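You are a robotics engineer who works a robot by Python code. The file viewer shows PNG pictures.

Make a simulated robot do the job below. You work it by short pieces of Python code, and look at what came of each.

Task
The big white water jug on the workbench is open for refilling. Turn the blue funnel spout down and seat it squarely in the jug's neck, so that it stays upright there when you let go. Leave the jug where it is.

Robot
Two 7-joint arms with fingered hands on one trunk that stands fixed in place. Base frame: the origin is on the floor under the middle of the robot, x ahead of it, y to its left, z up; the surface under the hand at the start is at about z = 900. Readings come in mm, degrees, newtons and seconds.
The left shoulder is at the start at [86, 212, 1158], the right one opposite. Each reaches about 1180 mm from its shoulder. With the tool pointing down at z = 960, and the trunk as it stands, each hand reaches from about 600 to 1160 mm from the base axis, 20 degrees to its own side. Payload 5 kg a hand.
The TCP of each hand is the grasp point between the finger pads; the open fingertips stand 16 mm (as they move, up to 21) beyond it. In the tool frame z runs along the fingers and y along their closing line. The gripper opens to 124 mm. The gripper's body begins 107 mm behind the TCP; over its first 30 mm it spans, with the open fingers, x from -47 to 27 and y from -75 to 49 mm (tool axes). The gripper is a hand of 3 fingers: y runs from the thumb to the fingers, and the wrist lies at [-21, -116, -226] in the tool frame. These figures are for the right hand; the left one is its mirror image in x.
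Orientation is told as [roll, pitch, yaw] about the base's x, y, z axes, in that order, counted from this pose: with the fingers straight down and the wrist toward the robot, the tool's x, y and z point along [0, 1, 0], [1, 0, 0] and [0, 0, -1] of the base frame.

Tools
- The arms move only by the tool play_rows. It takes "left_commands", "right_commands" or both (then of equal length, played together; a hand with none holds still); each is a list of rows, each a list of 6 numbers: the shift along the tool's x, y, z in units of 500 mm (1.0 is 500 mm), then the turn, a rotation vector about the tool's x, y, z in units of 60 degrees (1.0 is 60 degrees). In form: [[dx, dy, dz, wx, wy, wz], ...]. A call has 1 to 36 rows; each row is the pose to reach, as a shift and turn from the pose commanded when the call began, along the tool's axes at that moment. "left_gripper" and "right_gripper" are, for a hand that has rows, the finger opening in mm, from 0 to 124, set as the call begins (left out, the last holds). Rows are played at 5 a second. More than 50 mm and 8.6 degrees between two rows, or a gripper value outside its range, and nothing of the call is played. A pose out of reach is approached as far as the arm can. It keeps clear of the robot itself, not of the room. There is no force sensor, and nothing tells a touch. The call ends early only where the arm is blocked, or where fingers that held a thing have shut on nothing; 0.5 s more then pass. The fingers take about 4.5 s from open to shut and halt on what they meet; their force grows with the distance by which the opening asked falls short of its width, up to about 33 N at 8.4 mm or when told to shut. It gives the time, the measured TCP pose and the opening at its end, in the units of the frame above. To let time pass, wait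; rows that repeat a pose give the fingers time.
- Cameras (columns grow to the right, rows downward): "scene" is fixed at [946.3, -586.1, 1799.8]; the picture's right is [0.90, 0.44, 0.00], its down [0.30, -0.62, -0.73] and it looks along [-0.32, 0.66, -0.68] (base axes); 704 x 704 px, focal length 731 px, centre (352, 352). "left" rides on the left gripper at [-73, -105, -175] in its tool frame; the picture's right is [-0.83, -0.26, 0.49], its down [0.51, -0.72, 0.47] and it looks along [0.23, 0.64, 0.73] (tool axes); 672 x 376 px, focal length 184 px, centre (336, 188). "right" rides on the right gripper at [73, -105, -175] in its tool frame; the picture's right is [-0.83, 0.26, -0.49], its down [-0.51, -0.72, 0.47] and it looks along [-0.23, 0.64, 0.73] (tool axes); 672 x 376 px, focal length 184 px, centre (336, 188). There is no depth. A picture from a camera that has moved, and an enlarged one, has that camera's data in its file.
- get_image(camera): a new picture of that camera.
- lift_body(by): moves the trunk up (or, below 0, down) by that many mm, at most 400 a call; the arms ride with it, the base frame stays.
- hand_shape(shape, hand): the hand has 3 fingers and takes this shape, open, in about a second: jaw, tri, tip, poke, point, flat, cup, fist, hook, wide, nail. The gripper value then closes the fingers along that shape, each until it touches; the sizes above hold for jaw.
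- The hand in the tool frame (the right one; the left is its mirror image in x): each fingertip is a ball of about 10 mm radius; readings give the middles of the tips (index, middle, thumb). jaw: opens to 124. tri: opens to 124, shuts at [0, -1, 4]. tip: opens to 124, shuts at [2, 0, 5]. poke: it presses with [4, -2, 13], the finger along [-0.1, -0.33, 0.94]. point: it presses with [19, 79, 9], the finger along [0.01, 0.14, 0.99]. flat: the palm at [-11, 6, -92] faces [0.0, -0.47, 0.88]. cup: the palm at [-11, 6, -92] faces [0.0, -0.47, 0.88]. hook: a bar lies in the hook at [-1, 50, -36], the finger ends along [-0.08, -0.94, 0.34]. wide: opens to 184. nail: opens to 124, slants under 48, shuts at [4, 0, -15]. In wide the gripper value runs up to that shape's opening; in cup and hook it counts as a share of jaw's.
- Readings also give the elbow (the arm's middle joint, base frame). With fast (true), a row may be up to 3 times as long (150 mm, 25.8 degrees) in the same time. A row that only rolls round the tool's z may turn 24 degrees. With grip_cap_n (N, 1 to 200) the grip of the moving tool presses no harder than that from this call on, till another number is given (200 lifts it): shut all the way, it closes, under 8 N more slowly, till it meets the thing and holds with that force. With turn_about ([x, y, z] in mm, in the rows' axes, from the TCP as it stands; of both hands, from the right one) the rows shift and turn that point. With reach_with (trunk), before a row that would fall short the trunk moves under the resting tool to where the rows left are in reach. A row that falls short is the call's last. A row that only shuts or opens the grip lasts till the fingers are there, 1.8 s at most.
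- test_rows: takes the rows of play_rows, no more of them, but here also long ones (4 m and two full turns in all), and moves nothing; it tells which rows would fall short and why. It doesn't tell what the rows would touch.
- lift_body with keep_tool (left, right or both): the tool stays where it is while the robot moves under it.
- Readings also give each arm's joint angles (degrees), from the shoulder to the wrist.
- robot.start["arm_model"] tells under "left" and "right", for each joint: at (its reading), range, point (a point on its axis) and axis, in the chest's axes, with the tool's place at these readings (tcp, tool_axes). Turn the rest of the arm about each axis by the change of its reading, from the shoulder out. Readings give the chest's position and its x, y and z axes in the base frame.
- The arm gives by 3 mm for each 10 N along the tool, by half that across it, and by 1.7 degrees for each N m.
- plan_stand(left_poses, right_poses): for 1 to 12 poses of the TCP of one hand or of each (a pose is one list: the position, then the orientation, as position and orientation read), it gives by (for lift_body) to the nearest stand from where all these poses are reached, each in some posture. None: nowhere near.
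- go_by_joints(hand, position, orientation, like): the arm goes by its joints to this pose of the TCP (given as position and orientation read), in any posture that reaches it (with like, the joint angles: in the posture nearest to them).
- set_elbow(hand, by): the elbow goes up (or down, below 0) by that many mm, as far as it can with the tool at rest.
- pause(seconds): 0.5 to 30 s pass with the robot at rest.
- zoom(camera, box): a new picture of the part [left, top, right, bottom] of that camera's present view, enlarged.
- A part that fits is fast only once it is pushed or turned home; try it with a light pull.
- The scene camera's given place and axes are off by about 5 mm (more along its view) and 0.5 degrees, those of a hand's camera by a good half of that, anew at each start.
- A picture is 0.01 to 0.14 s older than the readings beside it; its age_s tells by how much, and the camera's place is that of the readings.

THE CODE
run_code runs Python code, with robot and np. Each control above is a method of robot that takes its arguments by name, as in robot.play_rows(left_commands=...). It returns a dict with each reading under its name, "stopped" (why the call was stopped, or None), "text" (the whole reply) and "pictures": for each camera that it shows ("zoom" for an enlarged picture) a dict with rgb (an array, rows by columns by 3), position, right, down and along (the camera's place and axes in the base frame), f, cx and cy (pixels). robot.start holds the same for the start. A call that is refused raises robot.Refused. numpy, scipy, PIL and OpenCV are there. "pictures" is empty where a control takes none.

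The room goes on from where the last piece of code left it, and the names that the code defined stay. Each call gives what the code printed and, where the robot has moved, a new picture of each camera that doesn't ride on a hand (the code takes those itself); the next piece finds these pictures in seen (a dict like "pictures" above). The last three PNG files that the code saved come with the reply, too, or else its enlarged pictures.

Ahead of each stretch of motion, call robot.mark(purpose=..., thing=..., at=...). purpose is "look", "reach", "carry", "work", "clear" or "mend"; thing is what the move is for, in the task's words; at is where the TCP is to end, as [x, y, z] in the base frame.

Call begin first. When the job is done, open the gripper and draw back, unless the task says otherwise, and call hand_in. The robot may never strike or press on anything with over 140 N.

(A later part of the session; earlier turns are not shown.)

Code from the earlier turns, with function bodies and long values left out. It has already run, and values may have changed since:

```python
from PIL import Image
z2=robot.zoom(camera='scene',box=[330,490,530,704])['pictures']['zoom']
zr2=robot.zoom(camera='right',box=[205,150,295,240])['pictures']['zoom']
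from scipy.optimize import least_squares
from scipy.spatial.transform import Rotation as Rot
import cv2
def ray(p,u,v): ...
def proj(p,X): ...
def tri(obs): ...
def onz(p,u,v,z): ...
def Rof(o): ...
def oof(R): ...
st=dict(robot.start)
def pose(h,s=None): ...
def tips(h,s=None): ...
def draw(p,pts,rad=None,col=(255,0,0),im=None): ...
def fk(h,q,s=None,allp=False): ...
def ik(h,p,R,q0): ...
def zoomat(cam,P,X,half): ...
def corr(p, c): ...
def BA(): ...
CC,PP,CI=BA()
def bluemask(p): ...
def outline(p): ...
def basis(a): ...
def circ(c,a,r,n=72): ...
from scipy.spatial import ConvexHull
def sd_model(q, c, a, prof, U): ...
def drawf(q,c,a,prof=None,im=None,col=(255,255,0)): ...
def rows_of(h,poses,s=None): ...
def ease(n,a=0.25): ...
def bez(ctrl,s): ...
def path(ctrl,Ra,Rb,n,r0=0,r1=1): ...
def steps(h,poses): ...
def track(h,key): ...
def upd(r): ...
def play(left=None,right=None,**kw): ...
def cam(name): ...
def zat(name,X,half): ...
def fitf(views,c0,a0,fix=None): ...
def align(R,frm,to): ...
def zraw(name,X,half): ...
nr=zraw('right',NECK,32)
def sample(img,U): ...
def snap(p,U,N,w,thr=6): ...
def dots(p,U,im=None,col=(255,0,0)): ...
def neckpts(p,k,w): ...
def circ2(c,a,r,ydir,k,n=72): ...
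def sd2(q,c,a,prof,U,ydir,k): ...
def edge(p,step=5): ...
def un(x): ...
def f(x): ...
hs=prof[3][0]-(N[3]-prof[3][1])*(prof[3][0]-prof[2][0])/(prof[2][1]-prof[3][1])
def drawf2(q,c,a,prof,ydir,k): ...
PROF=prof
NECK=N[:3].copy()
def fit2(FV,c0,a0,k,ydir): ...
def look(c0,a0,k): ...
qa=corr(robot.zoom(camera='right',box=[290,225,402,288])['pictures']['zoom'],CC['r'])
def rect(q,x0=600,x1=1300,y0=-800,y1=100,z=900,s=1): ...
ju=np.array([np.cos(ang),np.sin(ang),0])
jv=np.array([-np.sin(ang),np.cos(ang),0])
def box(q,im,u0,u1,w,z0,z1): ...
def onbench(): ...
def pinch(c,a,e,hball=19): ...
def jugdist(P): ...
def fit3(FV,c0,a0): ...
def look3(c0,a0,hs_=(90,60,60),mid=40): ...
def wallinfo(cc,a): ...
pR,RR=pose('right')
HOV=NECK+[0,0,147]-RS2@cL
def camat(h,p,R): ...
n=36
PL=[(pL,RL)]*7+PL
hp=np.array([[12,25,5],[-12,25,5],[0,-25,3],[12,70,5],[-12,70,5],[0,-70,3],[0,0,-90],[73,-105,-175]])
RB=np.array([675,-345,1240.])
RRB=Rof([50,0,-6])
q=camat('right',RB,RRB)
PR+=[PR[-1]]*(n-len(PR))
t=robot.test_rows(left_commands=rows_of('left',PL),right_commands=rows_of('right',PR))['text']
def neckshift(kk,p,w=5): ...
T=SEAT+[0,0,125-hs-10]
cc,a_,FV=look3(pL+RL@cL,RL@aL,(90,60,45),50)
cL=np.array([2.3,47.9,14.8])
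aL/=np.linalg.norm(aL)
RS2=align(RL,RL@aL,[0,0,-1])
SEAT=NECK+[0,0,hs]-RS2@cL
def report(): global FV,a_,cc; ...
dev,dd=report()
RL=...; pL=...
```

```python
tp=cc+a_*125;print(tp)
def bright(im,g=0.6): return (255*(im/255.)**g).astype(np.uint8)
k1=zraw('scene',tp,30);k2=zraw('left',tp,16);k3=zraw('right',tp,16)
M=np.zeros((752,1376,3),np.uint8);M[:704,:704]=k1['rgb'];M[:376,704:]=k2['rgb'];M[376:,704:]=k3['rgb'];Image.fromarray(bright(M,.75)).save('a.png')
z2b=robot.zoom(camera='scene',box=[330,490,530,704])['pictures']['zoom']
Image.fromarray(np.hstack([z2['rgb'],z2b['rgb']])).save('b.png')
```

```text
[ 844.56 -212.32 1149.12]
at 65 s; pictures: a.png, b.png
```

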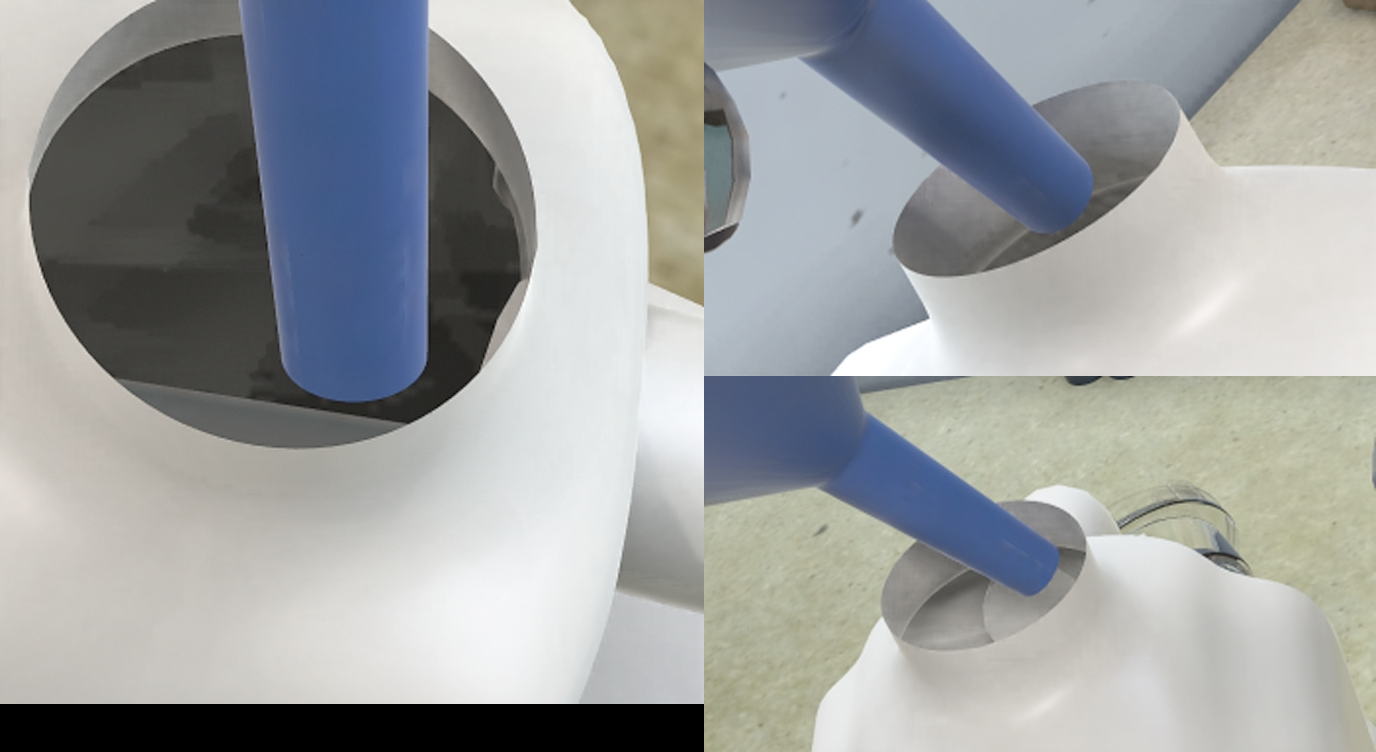

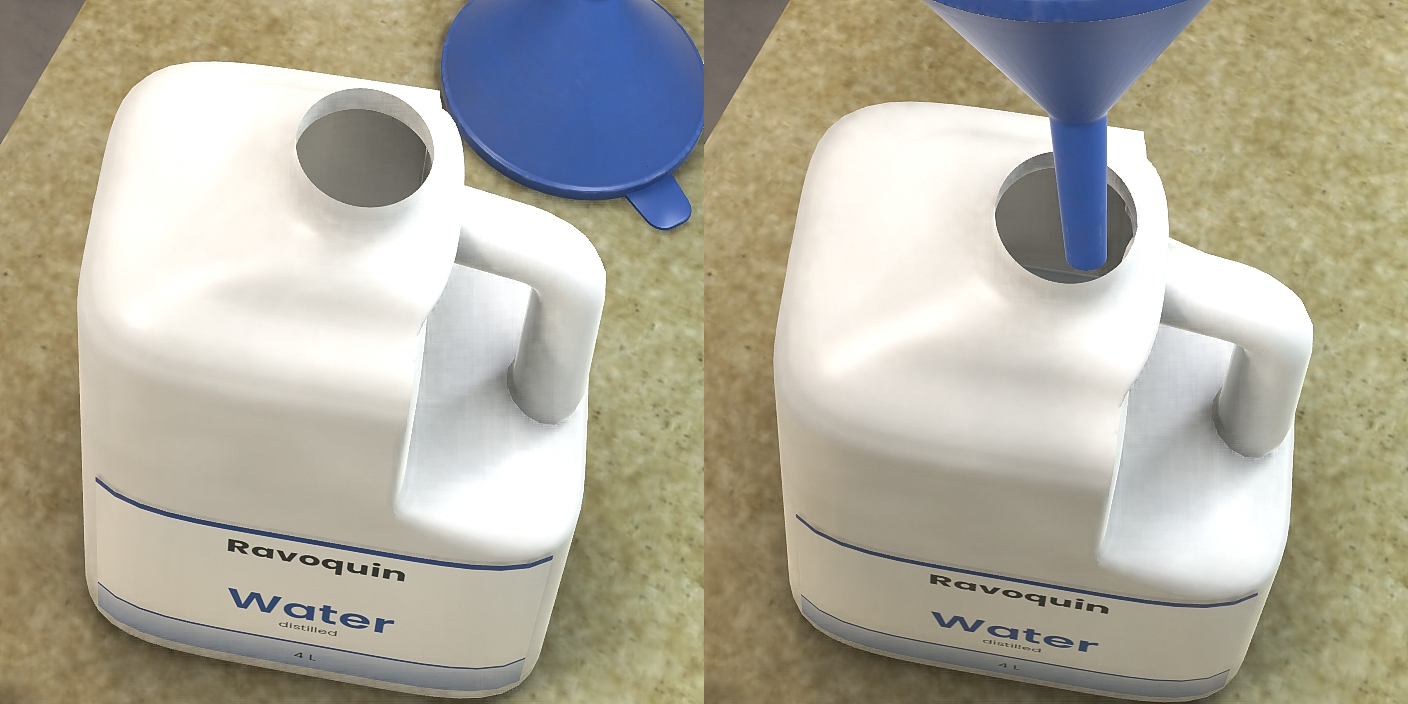

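```python
NP=[('s',k1,[(29,205),(45,120),(90,40),(480,70),(520,150),(537,240),(520,325),(470,393),(400,433),(300,448),(200,428),(110,372),(50,285)]),
('l',k2,[(u-704,v) for u,v in [(893,245),(910,198),(940,165),(1050,95),(1125,80),(1170,92),(1180,115),(1160,165),(1100,215),(1020,258),(950,276),(905,268)]]),
('r',k3,[(u-704,v-376) for u,v in [(880,607),(895,563),(1020,501),(1065,508),(1087,543),(1070,585),(1020,628),(945,651),(897,638)]])]
def jugpose(x):
    Rj=Rot.from_rotvec(np.radians([x[3],x[4],0])).as_matrix();return x[:3],Rj
def f(x):
    c_,Rj=jugpose(x);o=[]
    for kk,p,U in NP:
        q=corr(p,CC[kk]);E=ConvexHull(proj(q,circ(c_,Rj[:,2],21.05))).equations
        o.append((np.array(U)@E[:,:2].T+E[:,2]).max(1)*((c_-q['position'])@q['along'])/q['f'])
    return np.concatenate(o)
r=least_squares(f,np.r_[NECK+[5,-20,3],5,1]);print(r.x,np.abs(r.fun).max())
c_,Rj=jugpose(r.x);JB=np.array([ju,jv,[0,0,1]])
print('neck shift in jug axes',JB@(c_-NECK))
print('tip in jug frame',JB@Rj.T@(tp-c_))
ring=(circ(tp,a_,5.9)-c_)@Rj@JB.T;print('lowest',ring[ring[:,2].argmin()],'max r',np.hypot(ring[:,0],ring[:,1]).max())
print(SEAT+[0,0,33],oof(RS2));wallinfo(cc,a_)
```

```text
[ 835.28 -207.26 1158.86    4.89    2.41] 1.0586998637995395
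neck shift in jug axes [  0.8  -26.15   2.74]
tip in jug frame [ 7.53 -8.43 -8.88]
lowest [  5.69  -3.53 -11.61] max r 16.645703592739117
[ 788.57 -156.22 1224.92] [  1.04 -39.43 -37.61]
h 21.7 r 36.0 off wall -7.1
h 19.5 r 36.2 off wall -8.3
h 27.9 r 54.1 off wall 11.2
at 65 s; pictures: none, as the robot has not moved
```

```python
X,e_=tri([(corr(zr2,CC['r']),1037-672,98),(corr(nr,CC['r']),324,150),(qa,156,53)]);print('inner disc',JB@(X-NECK),e_)
nq=corr(nr,CC['r'])
for u,v in [(575,292),(722,308),(652,260),(644,342)]:
    o,d_=ray(nq,u/2,v/2);P_=o+d_*((X-o)@ju)/(d_@ju);print(JB@(P_-NECK))
pL,RL=pose('left')
robot.mark(purpose='mend',thing='water jug',at=list(map(float,pL+jv*12+[0,0,25])))
# the command is 5.5 mm under the measured pose
play(left=path([pL,pL+jv*13+[0,0,10]],RL,RL,5))
def look4(c0,a0):
    global cc,a_,FV
    cc,a_,FV=look3(c0,a0,(95,62,44),55);pL,RL=pose('left')
    print('in hand',RL.T@(cc-pL),np.round(RL.T@a_,3).tolist(),'tilt',np.degrees(np.arcsin(a_[:2])),'tip in jug axes',JB@(cc+a_*125-NECK))
look4(cc+jv*12+[0,0,4],a_*0.8+np.array([0,0,-.2]))
```

```text
inner disc [ 19.92   0.63 -27.48] [0.7, 0.7, 1.2]
[ 19.92  11.12 -36.58]
[ 19.92  -9.46 -21.07]
[ 19.92   6.77 -10.66]
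[ 19.92  -6.04 -49.72]
L steps (np.float64(4.0085608131997645), np.float64(1.3041166715815663e-14))
clock: 66.8
left_position: [785.3, -142.3, 1236.4]
left_orientation: [1.3, -39.8, -38.1]
left_grip_width: 0.2
left_shape: tri
left_fingertips: [[-13.1, 8.8, 5.0], [12.0, 9.5, 4.7], [-0.3, -12.6, 4.3]]
left_joint angles: [120.2, 28.3, -64.8, 109.9, 41.1, -57.8, 49.9]
left_elbow: [524.5, 411.3, 1159.5]
right_position: [676.8, -346.1, 1241.7]
right_orientation: [49.8, 0.2, -5.9]
right_grip_width: 115.9
right_shape: tri
right_fingertips: [[12.7, 69.3, 4.7], [-12.1, 70.1, 4.9], [-0.5, -71.7, 2.9]]
right_joint angles: [-6.0, 97.6, 60.9, 109.5, 116.7, -51.0, 48.6]
right_elbow: [159.6, -683.2, 1221.1]
left joints allow a turn about the tool's z of: [200.0, -130.0]
trunk travel left (down, up): [-352.0, 212.0]
chest position: [68.6, 0.6, 1169.1]
chest axes: [[0.8439, -0.0001, -0.5364], [0.0, 1.0, -0.0002], [0.5364, 0.0002, 0.8439]]
mouth [ 814.84 -165.92 1265.66] axis [0.1762, -0.1962, -0.9646] view shifts [ 0.25  0.49 -0.14  0.45 -0.05 -0.3 ]
in hand [-0.4  47.79  1.72] [-0.066, -0.418, 0.906] tilt [ 10.15 -11.32] tip in jug axes [  7.24 -10.54 -11.03]
at 67 s; pictures: scene, a.png, b.png
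```

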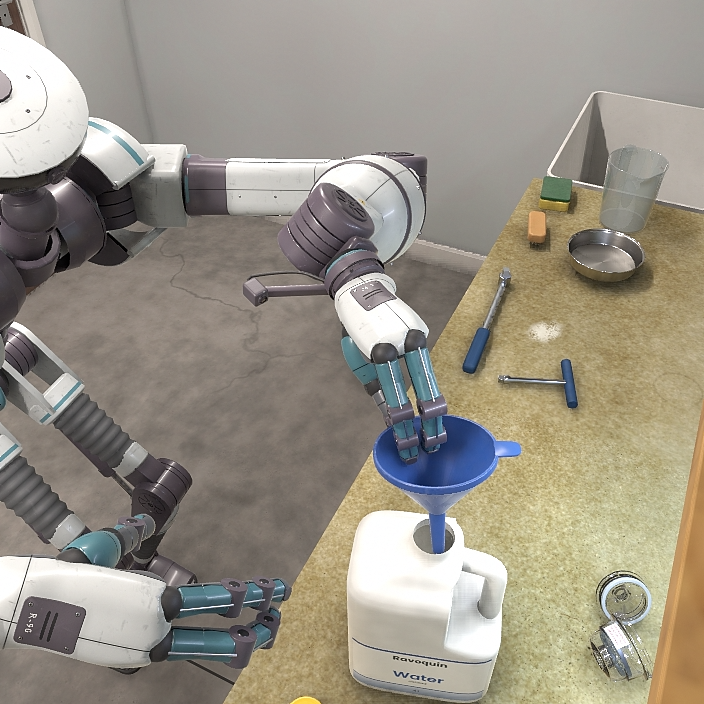

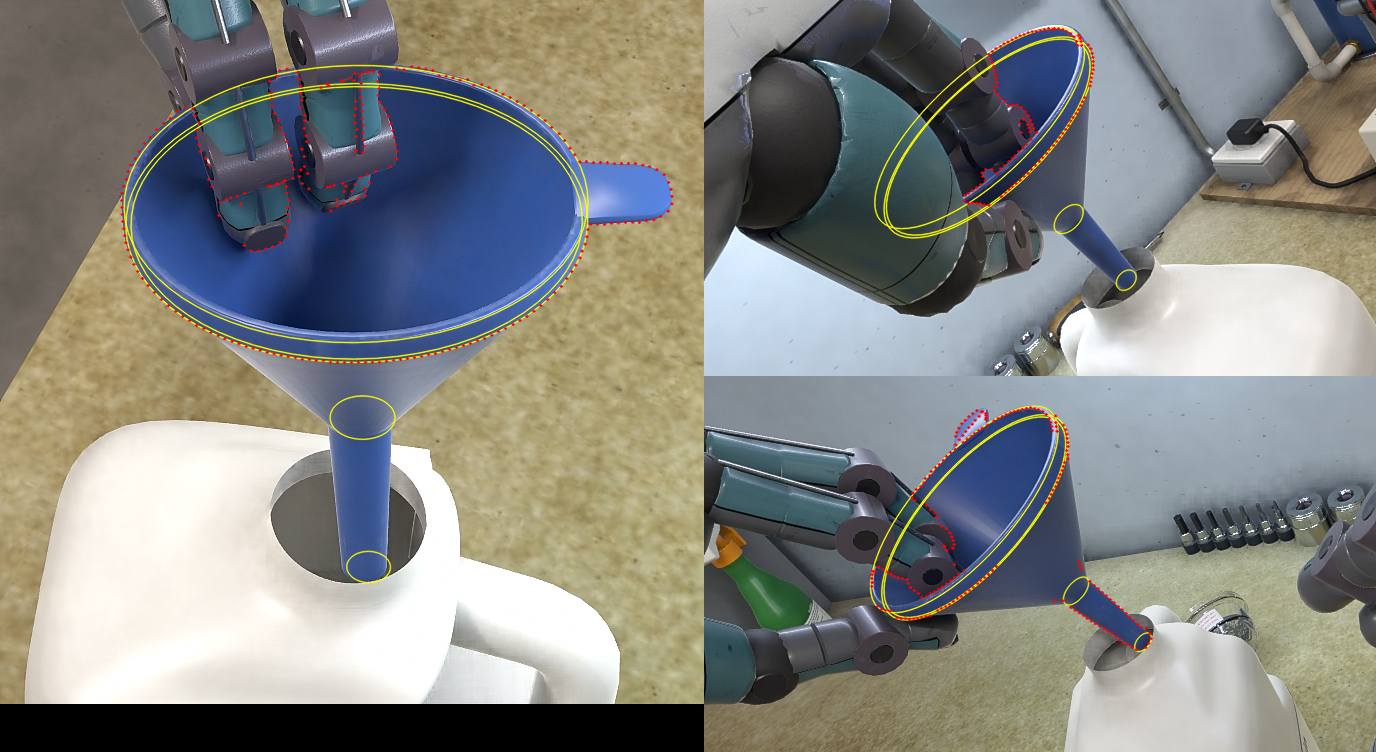

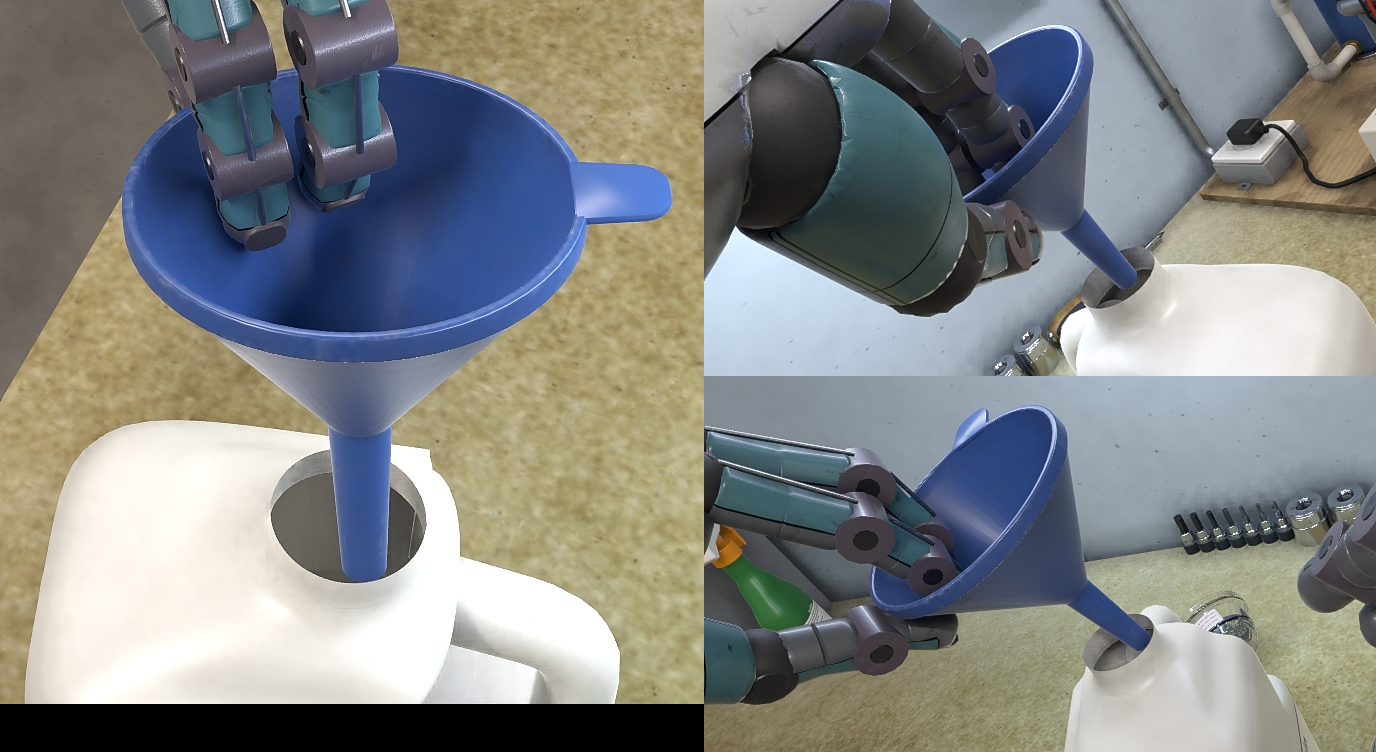

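```python
DV=[(corr(zr2,CC['r']),[(1018-672,96),(1034-672,83),(1057-672,100),(1040-672,114)]),(nq,[(u/2,v/2) for u,v in [(575,292),(600,268),(652,260),(705,278),(718,315),(690,336),(644,342),(598,326)]]),(qa,[(118,55),(135,31),(160,26),(187,37),(197,60),(180,79),(158,83),(130,72)])]
def f(x):
    a=np.cos(x[3])*ju+np.sin(x[3])*np.array([0,0,1.]);o=[]
    for q,U in DV:
        E=ConvexHull(proj(q,circ(x[:3],a,x[4]))).equations;o.append((np.array(U)@E[:,:2].T+E[:,2]).max(1))
    return np.concatenate(o)
r=least_squares(f,np.r_[X,-.4,12]);print('disc',JB@(r.x[:3]-NECK),np.degrees(r.x[3]),r.x[4],np.abs(r.fun).max())
pL,RL=pose('left')
play(left=path([pL,pL+[-4,-5,9]],RL,RL,4))
look4(cc+[0,-8,3],a_*0.5+np.array([0,0,-.5]))
def necknow():
    Us=[(corr(p,CC[kk]),neckpts(p,kk,8)[0]) for kk,p,U in FV]
    def f(x):
        o=[]
        for q,U in Us:
            E=ConvexHull(proj(q,circ(np.r_[x,NECK[2]],[0,0,1.],21.05))).equations;o.append((U@E[:,:2].T+E[:,2]).max(1))
        return np.concatenate(o)
    r=least_squares(f,NECK[:2],loss='cauchy',f_scale=2);r=least_squares(f,r.x,loss='cauchy',f_scale=.7);print('neck moved',r.x-NECK[:2],(np.abs(r.fun)<1).mean().round(2));return r.x
necknow()
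```

```text
disc [ 18.44   1.27 -23.4 ] -18.21977888345133 10.980202077517356 5.3973510855266795
L steps (np.float64(3.374444308136181), np.float64(7.661413795479748e-15))
clock: 67.9
left_position: [781.4, -148.0, 1243.7]
left_orientation: [1.4, -39.5, -37.9]
left_grip_width: 0.1
left_shape: tri
left_fingertips: [[-13.1, 8.8, 5.0], [11.9, 9.0, 5.1], [-0.9, -10.7, 3.2]]
left_joint angles: [121.0, 27.5, -64.6, 109.5, 41.7, -58.7, 49.9]
left_elbow: [527.4, 402.1, 1163.1]
right_position: [677.5, -346.3, 1241.4]
right_orientation: [49.8, 0.2, -5.9]
right_grip_width: 115.9
right_shape: tri
right_fingertips: [[12.7, 69.3, 4.7], [-12.1, 70.1, 4.9], [-0.5, -71.7, 2.9]]
right_joint angles: [-6.0, 97.6, 60.9, 109.5, 116.7, -51.0, 48.6]
right_elbow: [159.6, -683.2, 1221.1]
left joints allow a turn about the tool's z of: [200.0, -130.0]
trunk travel left (down, up): [-352.0, 212.0]
chest position: [69.0, -0.4, 1169.7]
chest axes: [[0.8437, 0.0001, -0.5369], [-0.0001, 1.0, 0.0], [0.5369, 0.0, 0.8437]]
mouth [ 816.21 -173.71 1267.97] axis [0.0857, -0.1166, -0.9895] view shifts [-0.05  0.8  -0.42  0.27 -0.17 -0.35]
in hand [ 0.88 48.82  8.82] [-0.06, -0.522, 0.851] tilt [ 4.92 -6.7 ] tip in jug axes [ -1.65  -5.57 -11.84]
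neck moved [ 0.73 -1.39] 0.76
at 68 s; pictures: scene, a.png, b.png
```

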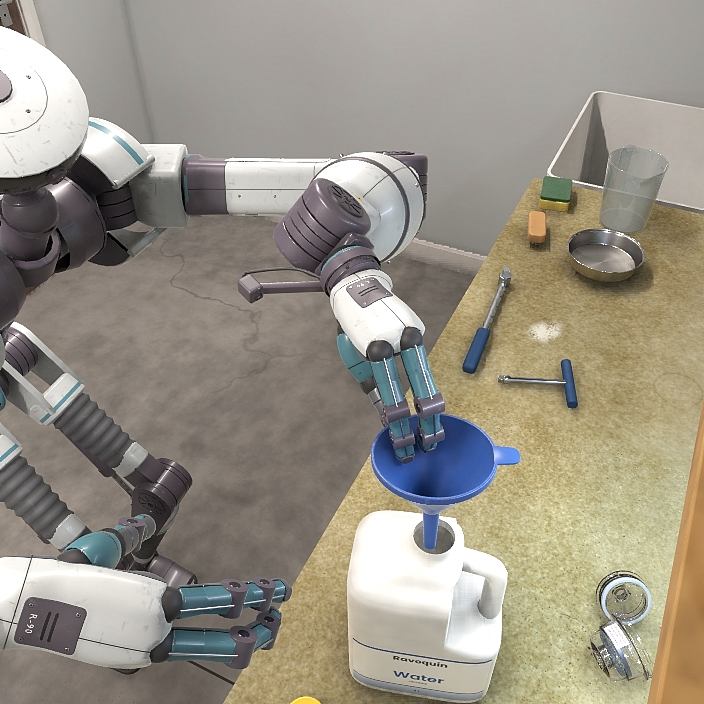

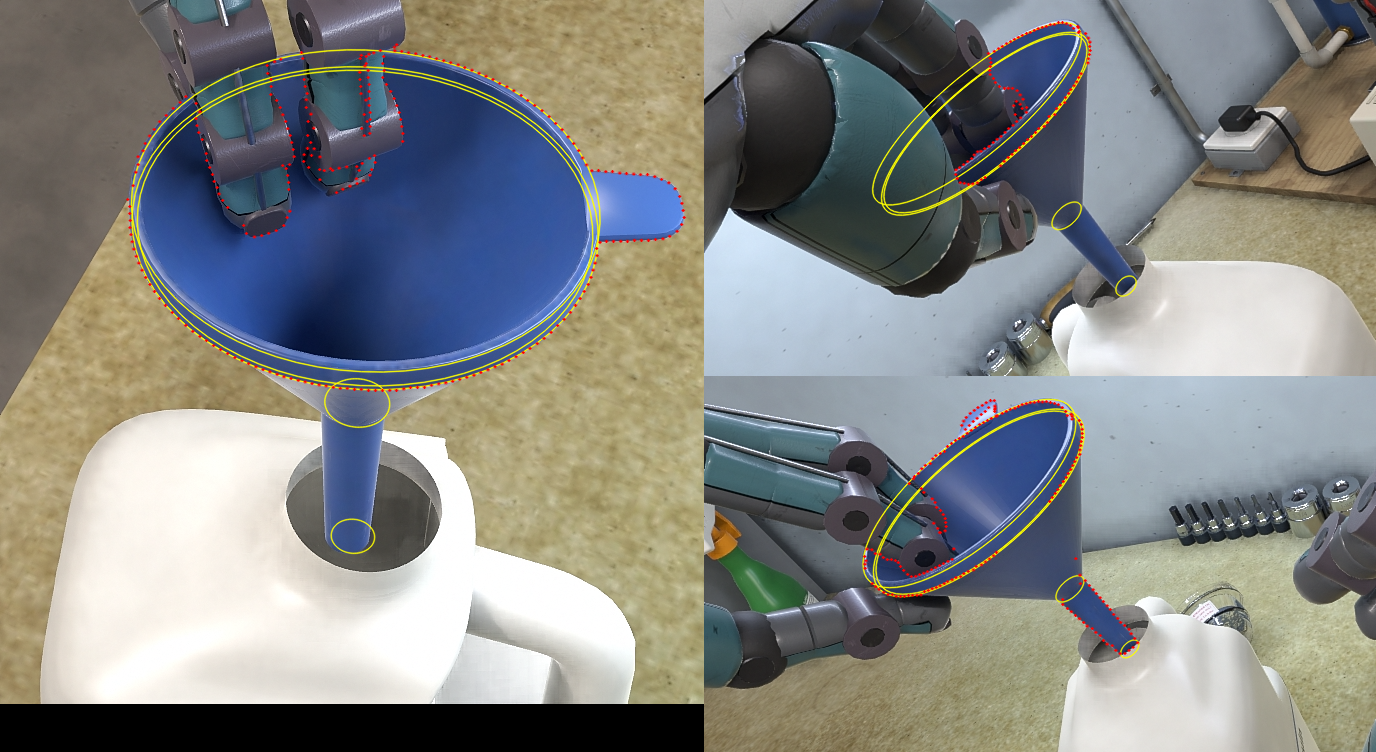

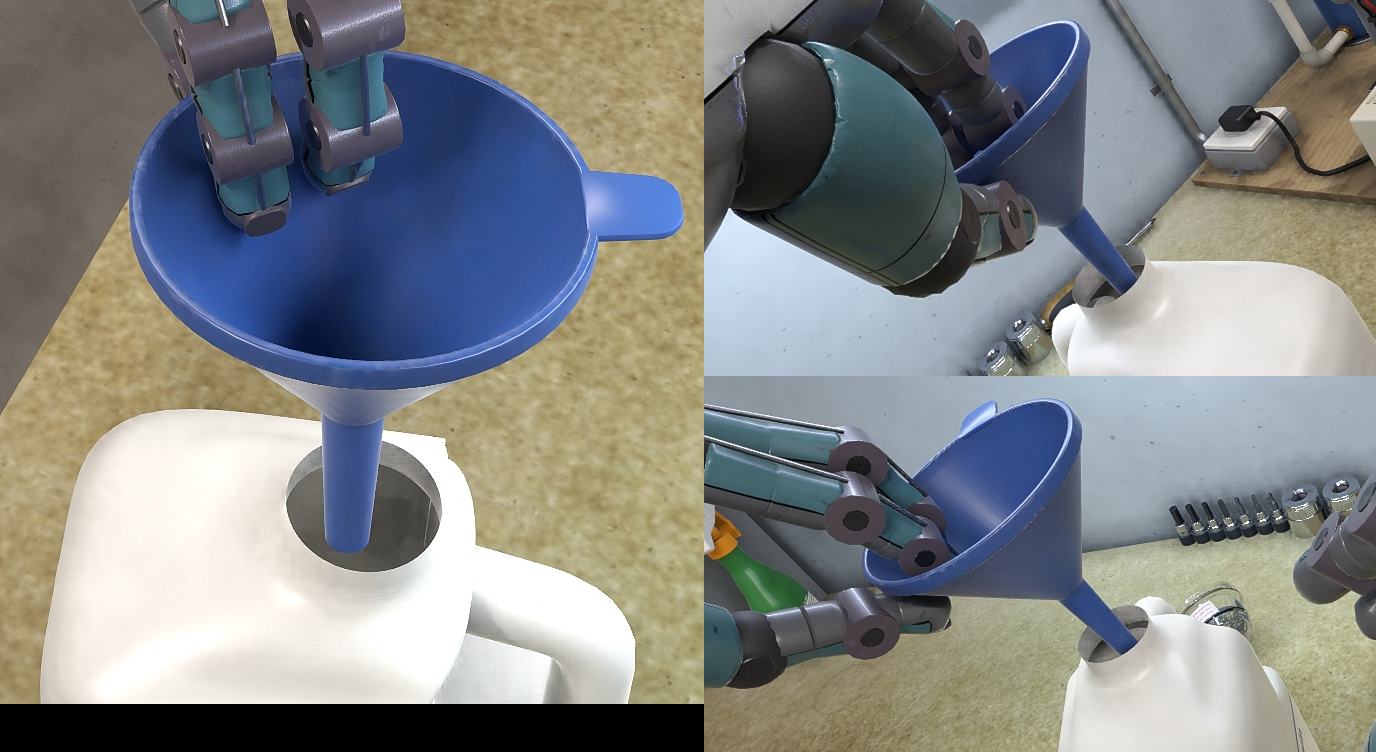

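```python
NECK0=NECK.copy()
pL,RL=pose('left')
T=pL-ju*9-jv*1.5+[0,0,3.5]
robot.mark(purpose='mend',thing='blue funnel',at=list(map(float,T)))
play(left=path([pL,T],RL,RL,5))
look4(cc+[-5,-5,0],a_*0.6+np.array([0,0,-.4]))
nn=necknow();print('tip in neck',JB@(cc+a_*125-np.r_[nn,NECK[2]]))
```

```text
L steps (np.float64(2.3884382760859997), np.float64(6.936775184830062e-15))
clock: 69.4
left_position: [775.0, -151.5, 1246.0]
left_orientation: [1.5, -39.5, -37.9]
left_grip_width: 0.3
left_shape: tri
left_fingertips: [[-13.1, 10.3, 5.3], [11.8, 9.7, 3.7], [-0.9, -10.7, 3.2]]
left_joint angles: [121.2, 27.1, -64.4, 110.3, 41.4, -59.8, 50.6]
left_elbow: [525.2, 400.9, 1163.0]
right_position: [677.1, -347.4, 1241.2]
right_orientation: [49.8, 0.2, -5.9]
right_grip_width: 115.9
right_shape: tri
right_fingertips: [[12.7, 69.3, 4.7], [-12.1, 70.1, 4.9], [-0.5, -71.7, 2.9]]
right_joint angles: [-6.0, 97.6, 60.9, 109.5, 116.7, -51.0, 48.6]
right_elbow: [159.6, -683.2, 1221.1]
left joints allow a turn about the tool's z of: [210.0, -130.0]
trunk travel left (down, up): [-352.0, 212.0]
chest position: [69.1, -0.3, 1169.7]
chest axes: [[0.8436, 0.0, -0.537], [0.0, 1.0, -0.0001], [0.537, 0.0001, 0.8436]]
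mouth [ 808.51 -176.88 1271.03] axis [0.0966, -0.0793, -0.9922] view shifts [-0.25  0.31 -0.24  0.84  0.2  -0.79]
in hand [ 0.37 48.35  7.44] [-0.025, -0.535, 0.845] tilt [ 5.54 -4.55] tip in jug axes [-7.27 -2.28 -9.11]
neck moved [ 0.63 -1.34] 0.56
tip in neck [-7.48 -0.82 -9.11]
at 69 s; pictures: scene, a.png, b.png
```

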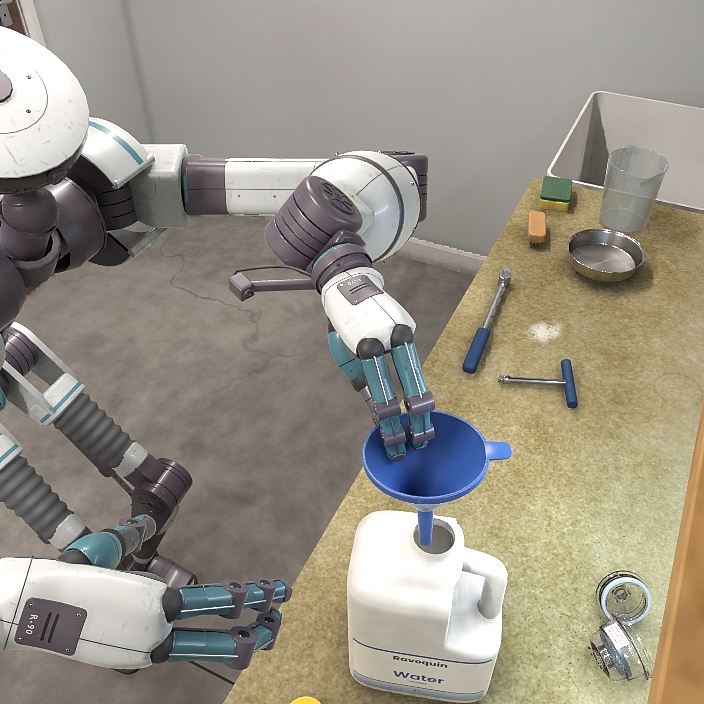

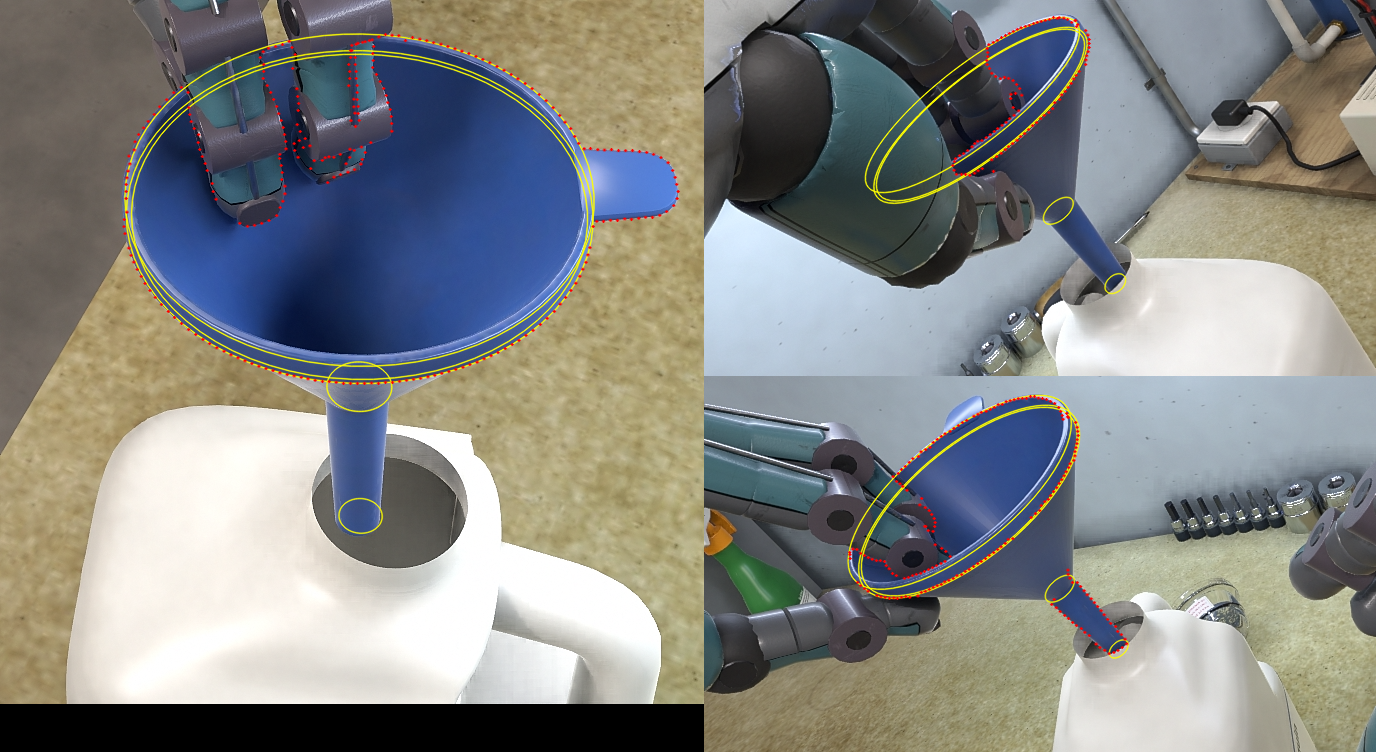

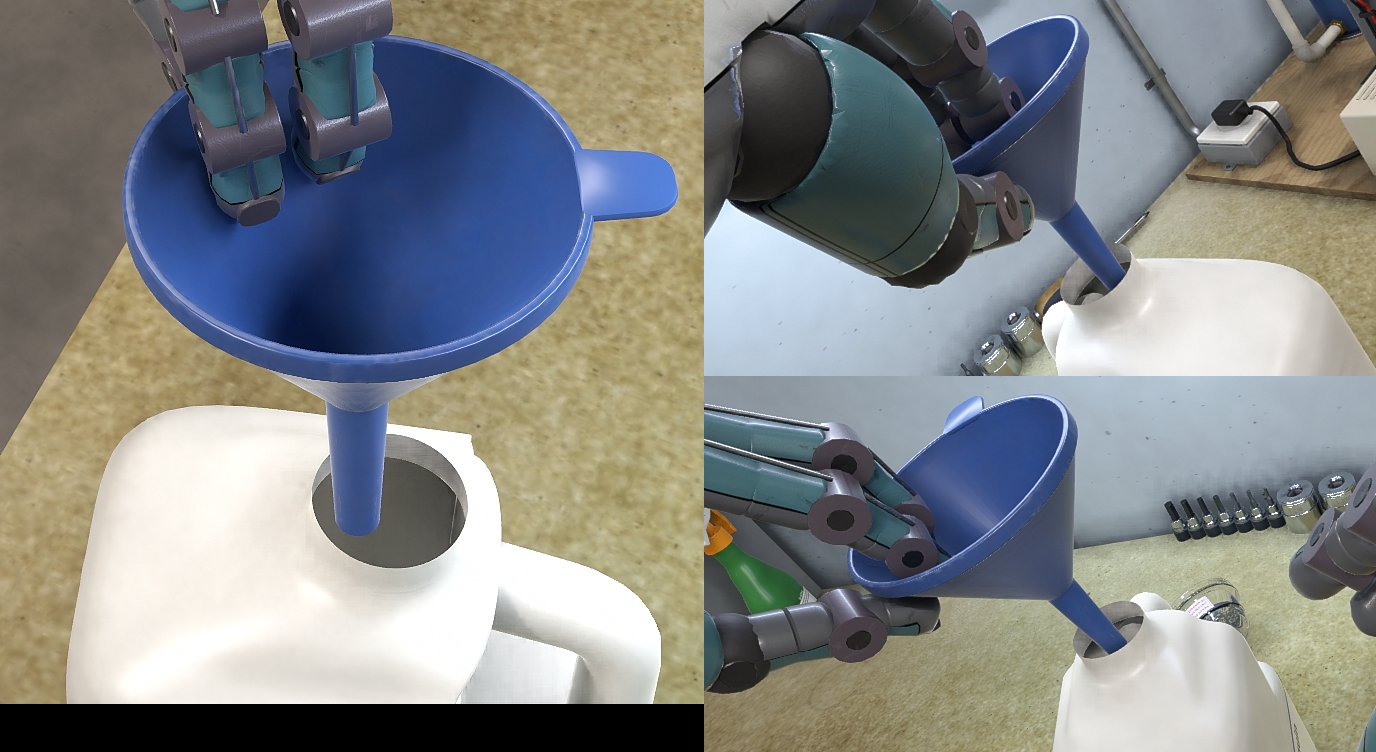

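```python
def silpts(q,c,a,step=5):
    H,W=q['rgb'].shape[:2];m=np.zeros((H+200,W+200),np.uint8)
    cs=[proj(q,circ(c+a*h,a,r)) for h,r in PROF]
    for i in range(len(cs)-1):
        cv2.fillConvexPoly(m,cv2.convexHull(((np.vstack([cs[i],cs[i+1]])+100)*16).astype(np.int32)),1,8,4)
    U=max(cv2.findContours(m,cv2.RETR_EXTERNAL,cv2.CHAIN_APPROX_NONE)[0],key=len)[:,0,:].astype(float)-100
    T=np.roll(U,-4,0)-np.roll(U,4,0);N=np.c_[T[:,1],-T[:,0]];N/=np.linalg.norm(N,axis=1)[:,None]+1e-9
    t=np.clip((U+N*3+100).astype(int),0,[W+199,H+199])
    if m[t[:,1],t[:,0]].mean()>.5: N=-N
    return U[::step],N[::step]
def gedge(q,c,a,w,step):
    U,N=silpts(q,c,a,step);img=cv2.GaussianBlur(q['rgb'].astype(np.float32),(0,0),0.7);H,W=img.shape[:2]
    t=np.arange(-w,w+.01,.25);Vv=sample(img,U[:,None]+N[:,None]*t[None,:,None]);g=np.linalg.norm(np.gradient(Vv,axis=1),axis=2)*4
    Vi=sample(img,U[:,None]+N[:,None]*(t-2.5)[None,:,None]);Vo=sample(img,U[:,None]+N[:,None]*(t+2.5)[None,:,None])
    bl=lambda V:(V[...,2]+5)/(np.maximum(V[...,0],V[...,1])+5)
    g=g*((bl(Vi)>1.22)&(bl(Vo)<1.2))
    i=g.argmax(1);Q=U+N*t[i][:,None]
    ok=(g.max(1)>6)&(i>0)&(i<len(t)-1)&(Q[:,0]>4)&(Q[:,0]<W-4)&(Q[:,1]>4)&(Q[:,1]<H-4)
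    return Q[ok]
def measure(c0,a0,half=(92,58,42),mid=55,pics=None,useneck=True):
    global cc,a_,NK,PICS
    PICS=pics or [(nm[0],zraw(nm,c0+a0*mid,h)) for nm,h in zip(('scene','left','right'),half) if h]
    x=np.r_[c0,-a0[:2]/a0[2]*100,NK[:2],np.zeros(2*len(PICS))]
    def un(x):
        a=np.array([x[3]/100,x[4]/100,-1]);return x[:3],a/np.linalg.norm(a),np.r_[x[5:7],NK[2]],[corr(p,CC[kk]+np.r_[x[7+2*i:9+2*i],0,0,0,0]) for i,(kk,p) in enumerate(PICS)]
    for w,fs_ in ((22,2),(9,1),(4,.4),(3,.3)):
        c,a,nk,qs=un(x);UF=[gedge(q,c,a,w,8 if q['rgb'].shape[0]>400 else 4) for q in qs];UN=[]
        for q in qs:
            P3=circ(nk,[0,0,1.],21.05,48);U=proj(q,P3);T=np.roll(U,-1,0)-np.roll(U,1,0);N=np.c_[T[:,1],-T[:,0]];N/=np.linalg.norm(N,axis=1)[:,None]
            vis=np.ones(len(U),bool)
            for s in np.arange(2,140,2.):
                D=q['position']-P3;V=P3+D/np.linalg.norm(D,axis=1)[:,None]*s-c;h=V@a;rr=np.linalg.norm(np.cross(V,a),axis=1)
                vis&=~((h>0)&(h<125)&(rr<np.interp(h,*np.array(PROF).T)-(1 if s<12 else -1)))
            UN.append(snap(q,U[vis],N[vis],min(w,6)) if vis.sum()>2 and useneck else np.zeros((0,2)))
        def f(x):
            c,a,nk,qs=un(x);o=[]
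            for q,U,Un in zip(qs,UF,UN):
                if len(U): o.append(sd_model(q,c,a,PROF,U))
                if len(Un):
                    E=ConvexHull(proj(q,circ(nk,[0,0,1.],21.05))).equations;o.append((Un@E[:,:2].T+E[:,2]).max(1)*((nk-q['position'])@q['along'])/q['f'])
            e=np.concatenate(o)
            return np.r_[e*Wt if Wt is not None else e,x[7:9]*3,x[9:]*.6,(x[5:7]-NK[:2])*.2]
        for it in range(3):
            Wt=None;e=f(x)[:-(2*len(PICS)+2)];Wt=1/np.sqrt(1+(e/(fs_*(3-it)))**2)
            x=least_squares(f,x,max_nfev=6,method='trf',x_scale=1.0).x
    cc,a_,NK,qs=un(x);pL,RL=pose('left')
    print('mouth',cc,'tilt',np.degrees(np.arcsin(a_[:2])),'jug axes',np.degrees(np.arcsin((JB@a_)[:2])),'rms',np.median(abs(e)).round(2),'shifts',x[7:])
    print('neck moved',NK-NECK0,'| tip',JB@(cc+a_*124.9-NK),'| seat pt',JB@(cc+a_*hs-NK),'| in hand',RL.T@(cc-pL),np.round(RL.T@a_,3).tolist())
    ims=[dots(q,np.vstack([U,Un]),drawf(q,cc,a_)) for q,U,Un in zip(qs,UF,UN)]
    for fn,ii in (('a.png',ims),('b.png',[q['rgb'] for q in qs])):
        M=np.zeros((752,1376,3),np.uint8);j=0
        for im in ii:
            if im.shape[0]==704: M[:704,:704]=im
            else: M[376*j:376*j+376,704:]=im;j+=1
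        Image.fromarray(M).save(fn)
NK=np.r_[nn,NECK[2]]
measure(cc,a_)
```

```text
mouth [ 808.48 -177.14 1271.44] tilt [ 5.48 -4.95] jug axes [ 3.79 -6.35] rms 0.22 shifts [ 0.   -0.   -1.11  0.39  0.84 -0.91]
neck moved [ 0.73 -0.97  0.  ] | tip [-8.18 -2.17 -8.54] | seat pt [-12.81   5.58  60.94] | in hand [ 0.15 48.72  7.2 ] [-0.032, -0.532, 0.846]
at 69 s; pictures: a.png, b.png
```

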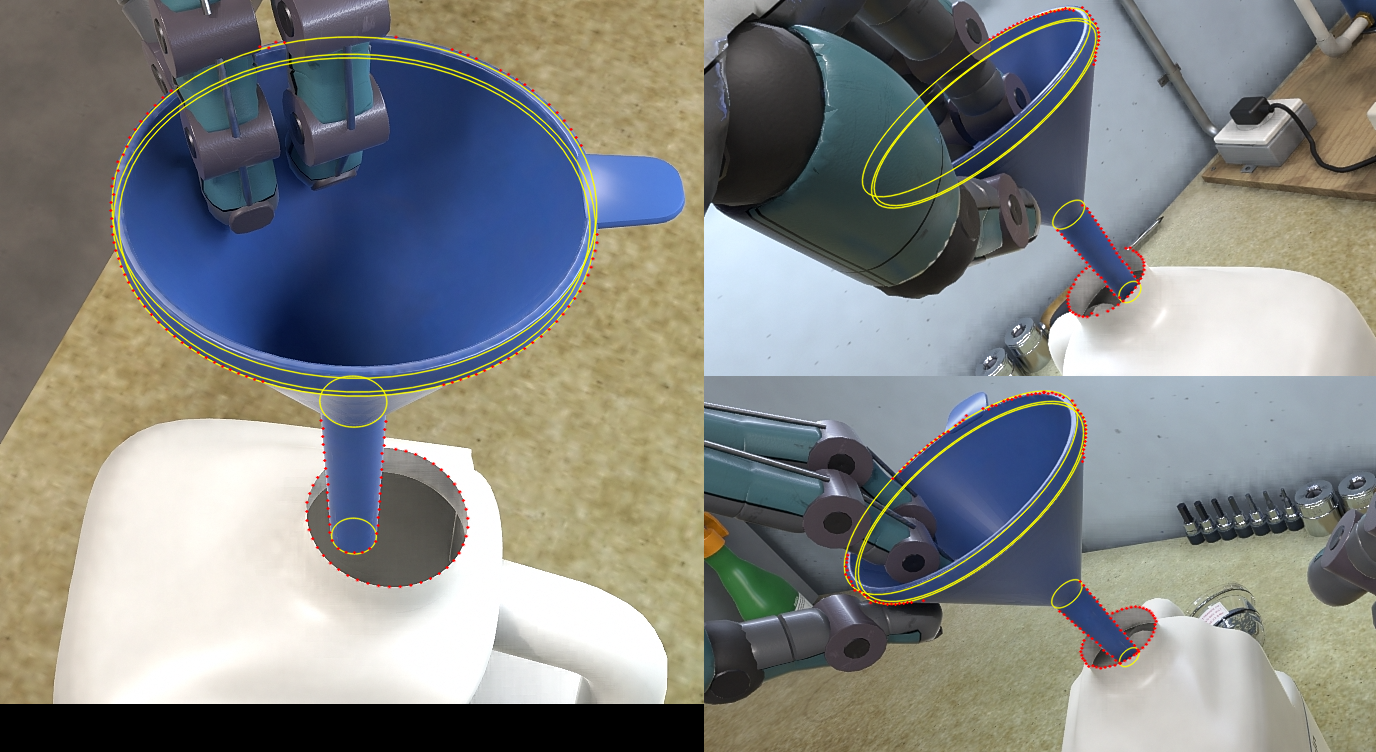

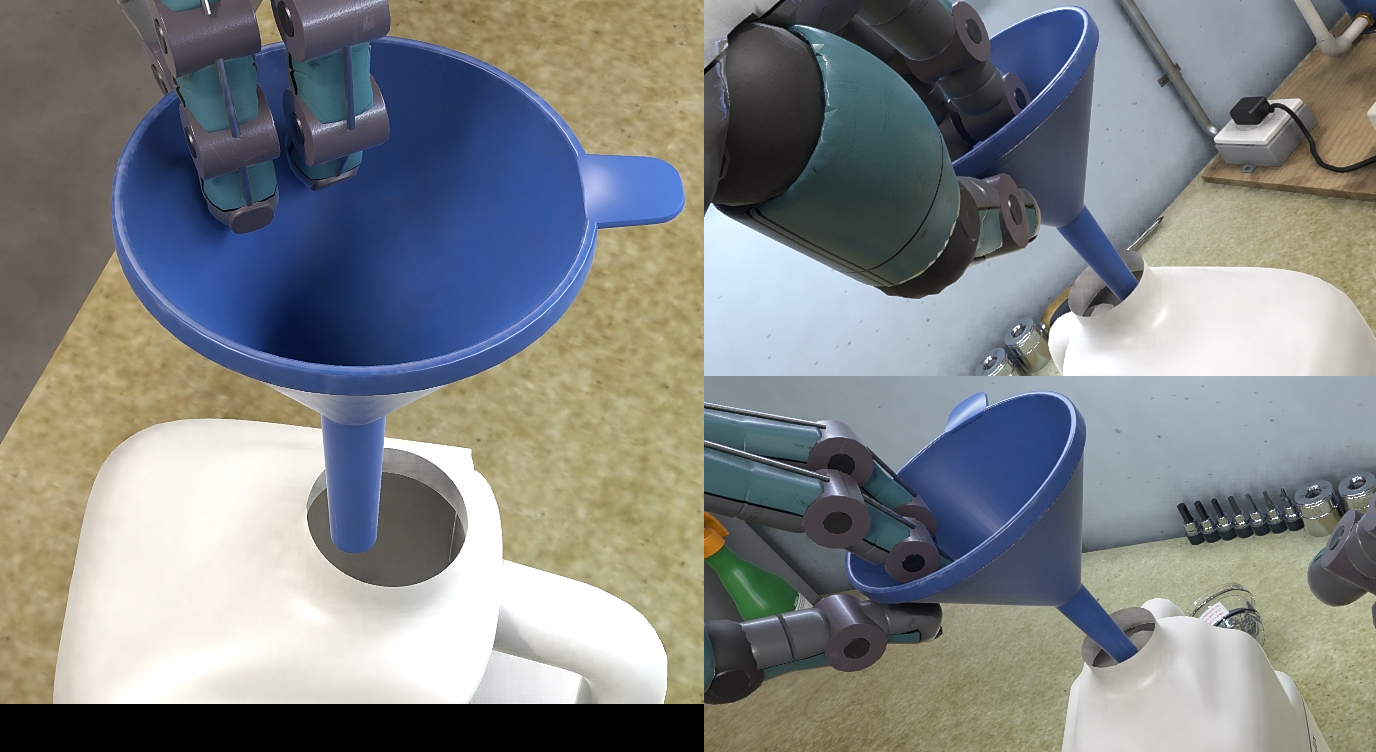

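```python
def goal(tipj,tilt=(0,0),h=124.9):
    pL,RL=pose('left');cL=RL.T@(cc-pL);aL=RL.T@a_
    at=JB.T@np.r_[np.tan(np.radians(tilt)),-1];R=align(RL,a_,at)
    return NK+JB.T@np.array(tipj,float)-R@(cL+aL*h),R,cL,aL
def go(tipj,tilt=(0,0),n=6,via=None,h=124.9,**kw):
    pL,RL=pose('left');T,R,cL,aL=goal(tipj,tilt,h);off=cL+aL*h
    ctrl=[pL+RL@off]+([NK+JB.T@np.array(via,float)] if via is not None else [])+[T+R@off]
    P=[(p-Rr@off,Rr) for p,Rr in path(ctrl,RL,R,n,r1=0.7)]
    r=robot.play_rows(left_commands=rows_of('left',P));st.update({k:v for k,v in r.items() if k!='pictures'})
    print('aim',T,oof(R),'\ngot',st['left_position'],st['left_orientation'],st['left_grip_width'],st['left_fingertips'],st['stopped'],st['clock'])
    pL,RL=pose('left');c0=pL+RL@cL;a0=RL@aL;print('if rigid: tip',JB@(c0+a0*124.9-NK),'in hand',cL,np.round(aL,3).tolist())
    measure(c0,a0,**kw)
robot.mark(purpose='work',thing='blue funnel',at=list(map(float,goal([-6,0,-17])[0])))
go([-6,0,-17],via=[-6,0,-8.5],n=6)
```

```text
aim [ 786.21 -157.61 1244.2 ] [  2.14 -32.12 -38.28] 
got [783.2, -158.1, 1247.9] [1.6, -32.6, -38.3] 0.4 [[-13.1, 10.3, 5.3], [11.8, 9.7, 3.7], [-0.9, -10.7, 3.2]] None 70.8
if rigid: tip [ -9.42  -0.93 -12.92] in hand [ 0.15 48.72  7.2 ] [-0.032, -0.532, 0.846]
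mouth [ 819.47 -185.31 1268.5 ] tilt [ 0.52 -1.89] jug axes [-0.05 -1.96] rms 0.18 shifts [ 0.01 -0.03 -0.13 -0.01 -0.77 -0.96]
neck moved [ 0.78 -1.06  0.  ] | tip [ -8.45  -3.57 -12.45] | seat pt [-8.38 -1.17 57.58] | in hand [ 0.93 49.28  7.1 ] [-0.044, -0.515, 0.856]
at 71 s; pictures: scene, a.png, b.png
```

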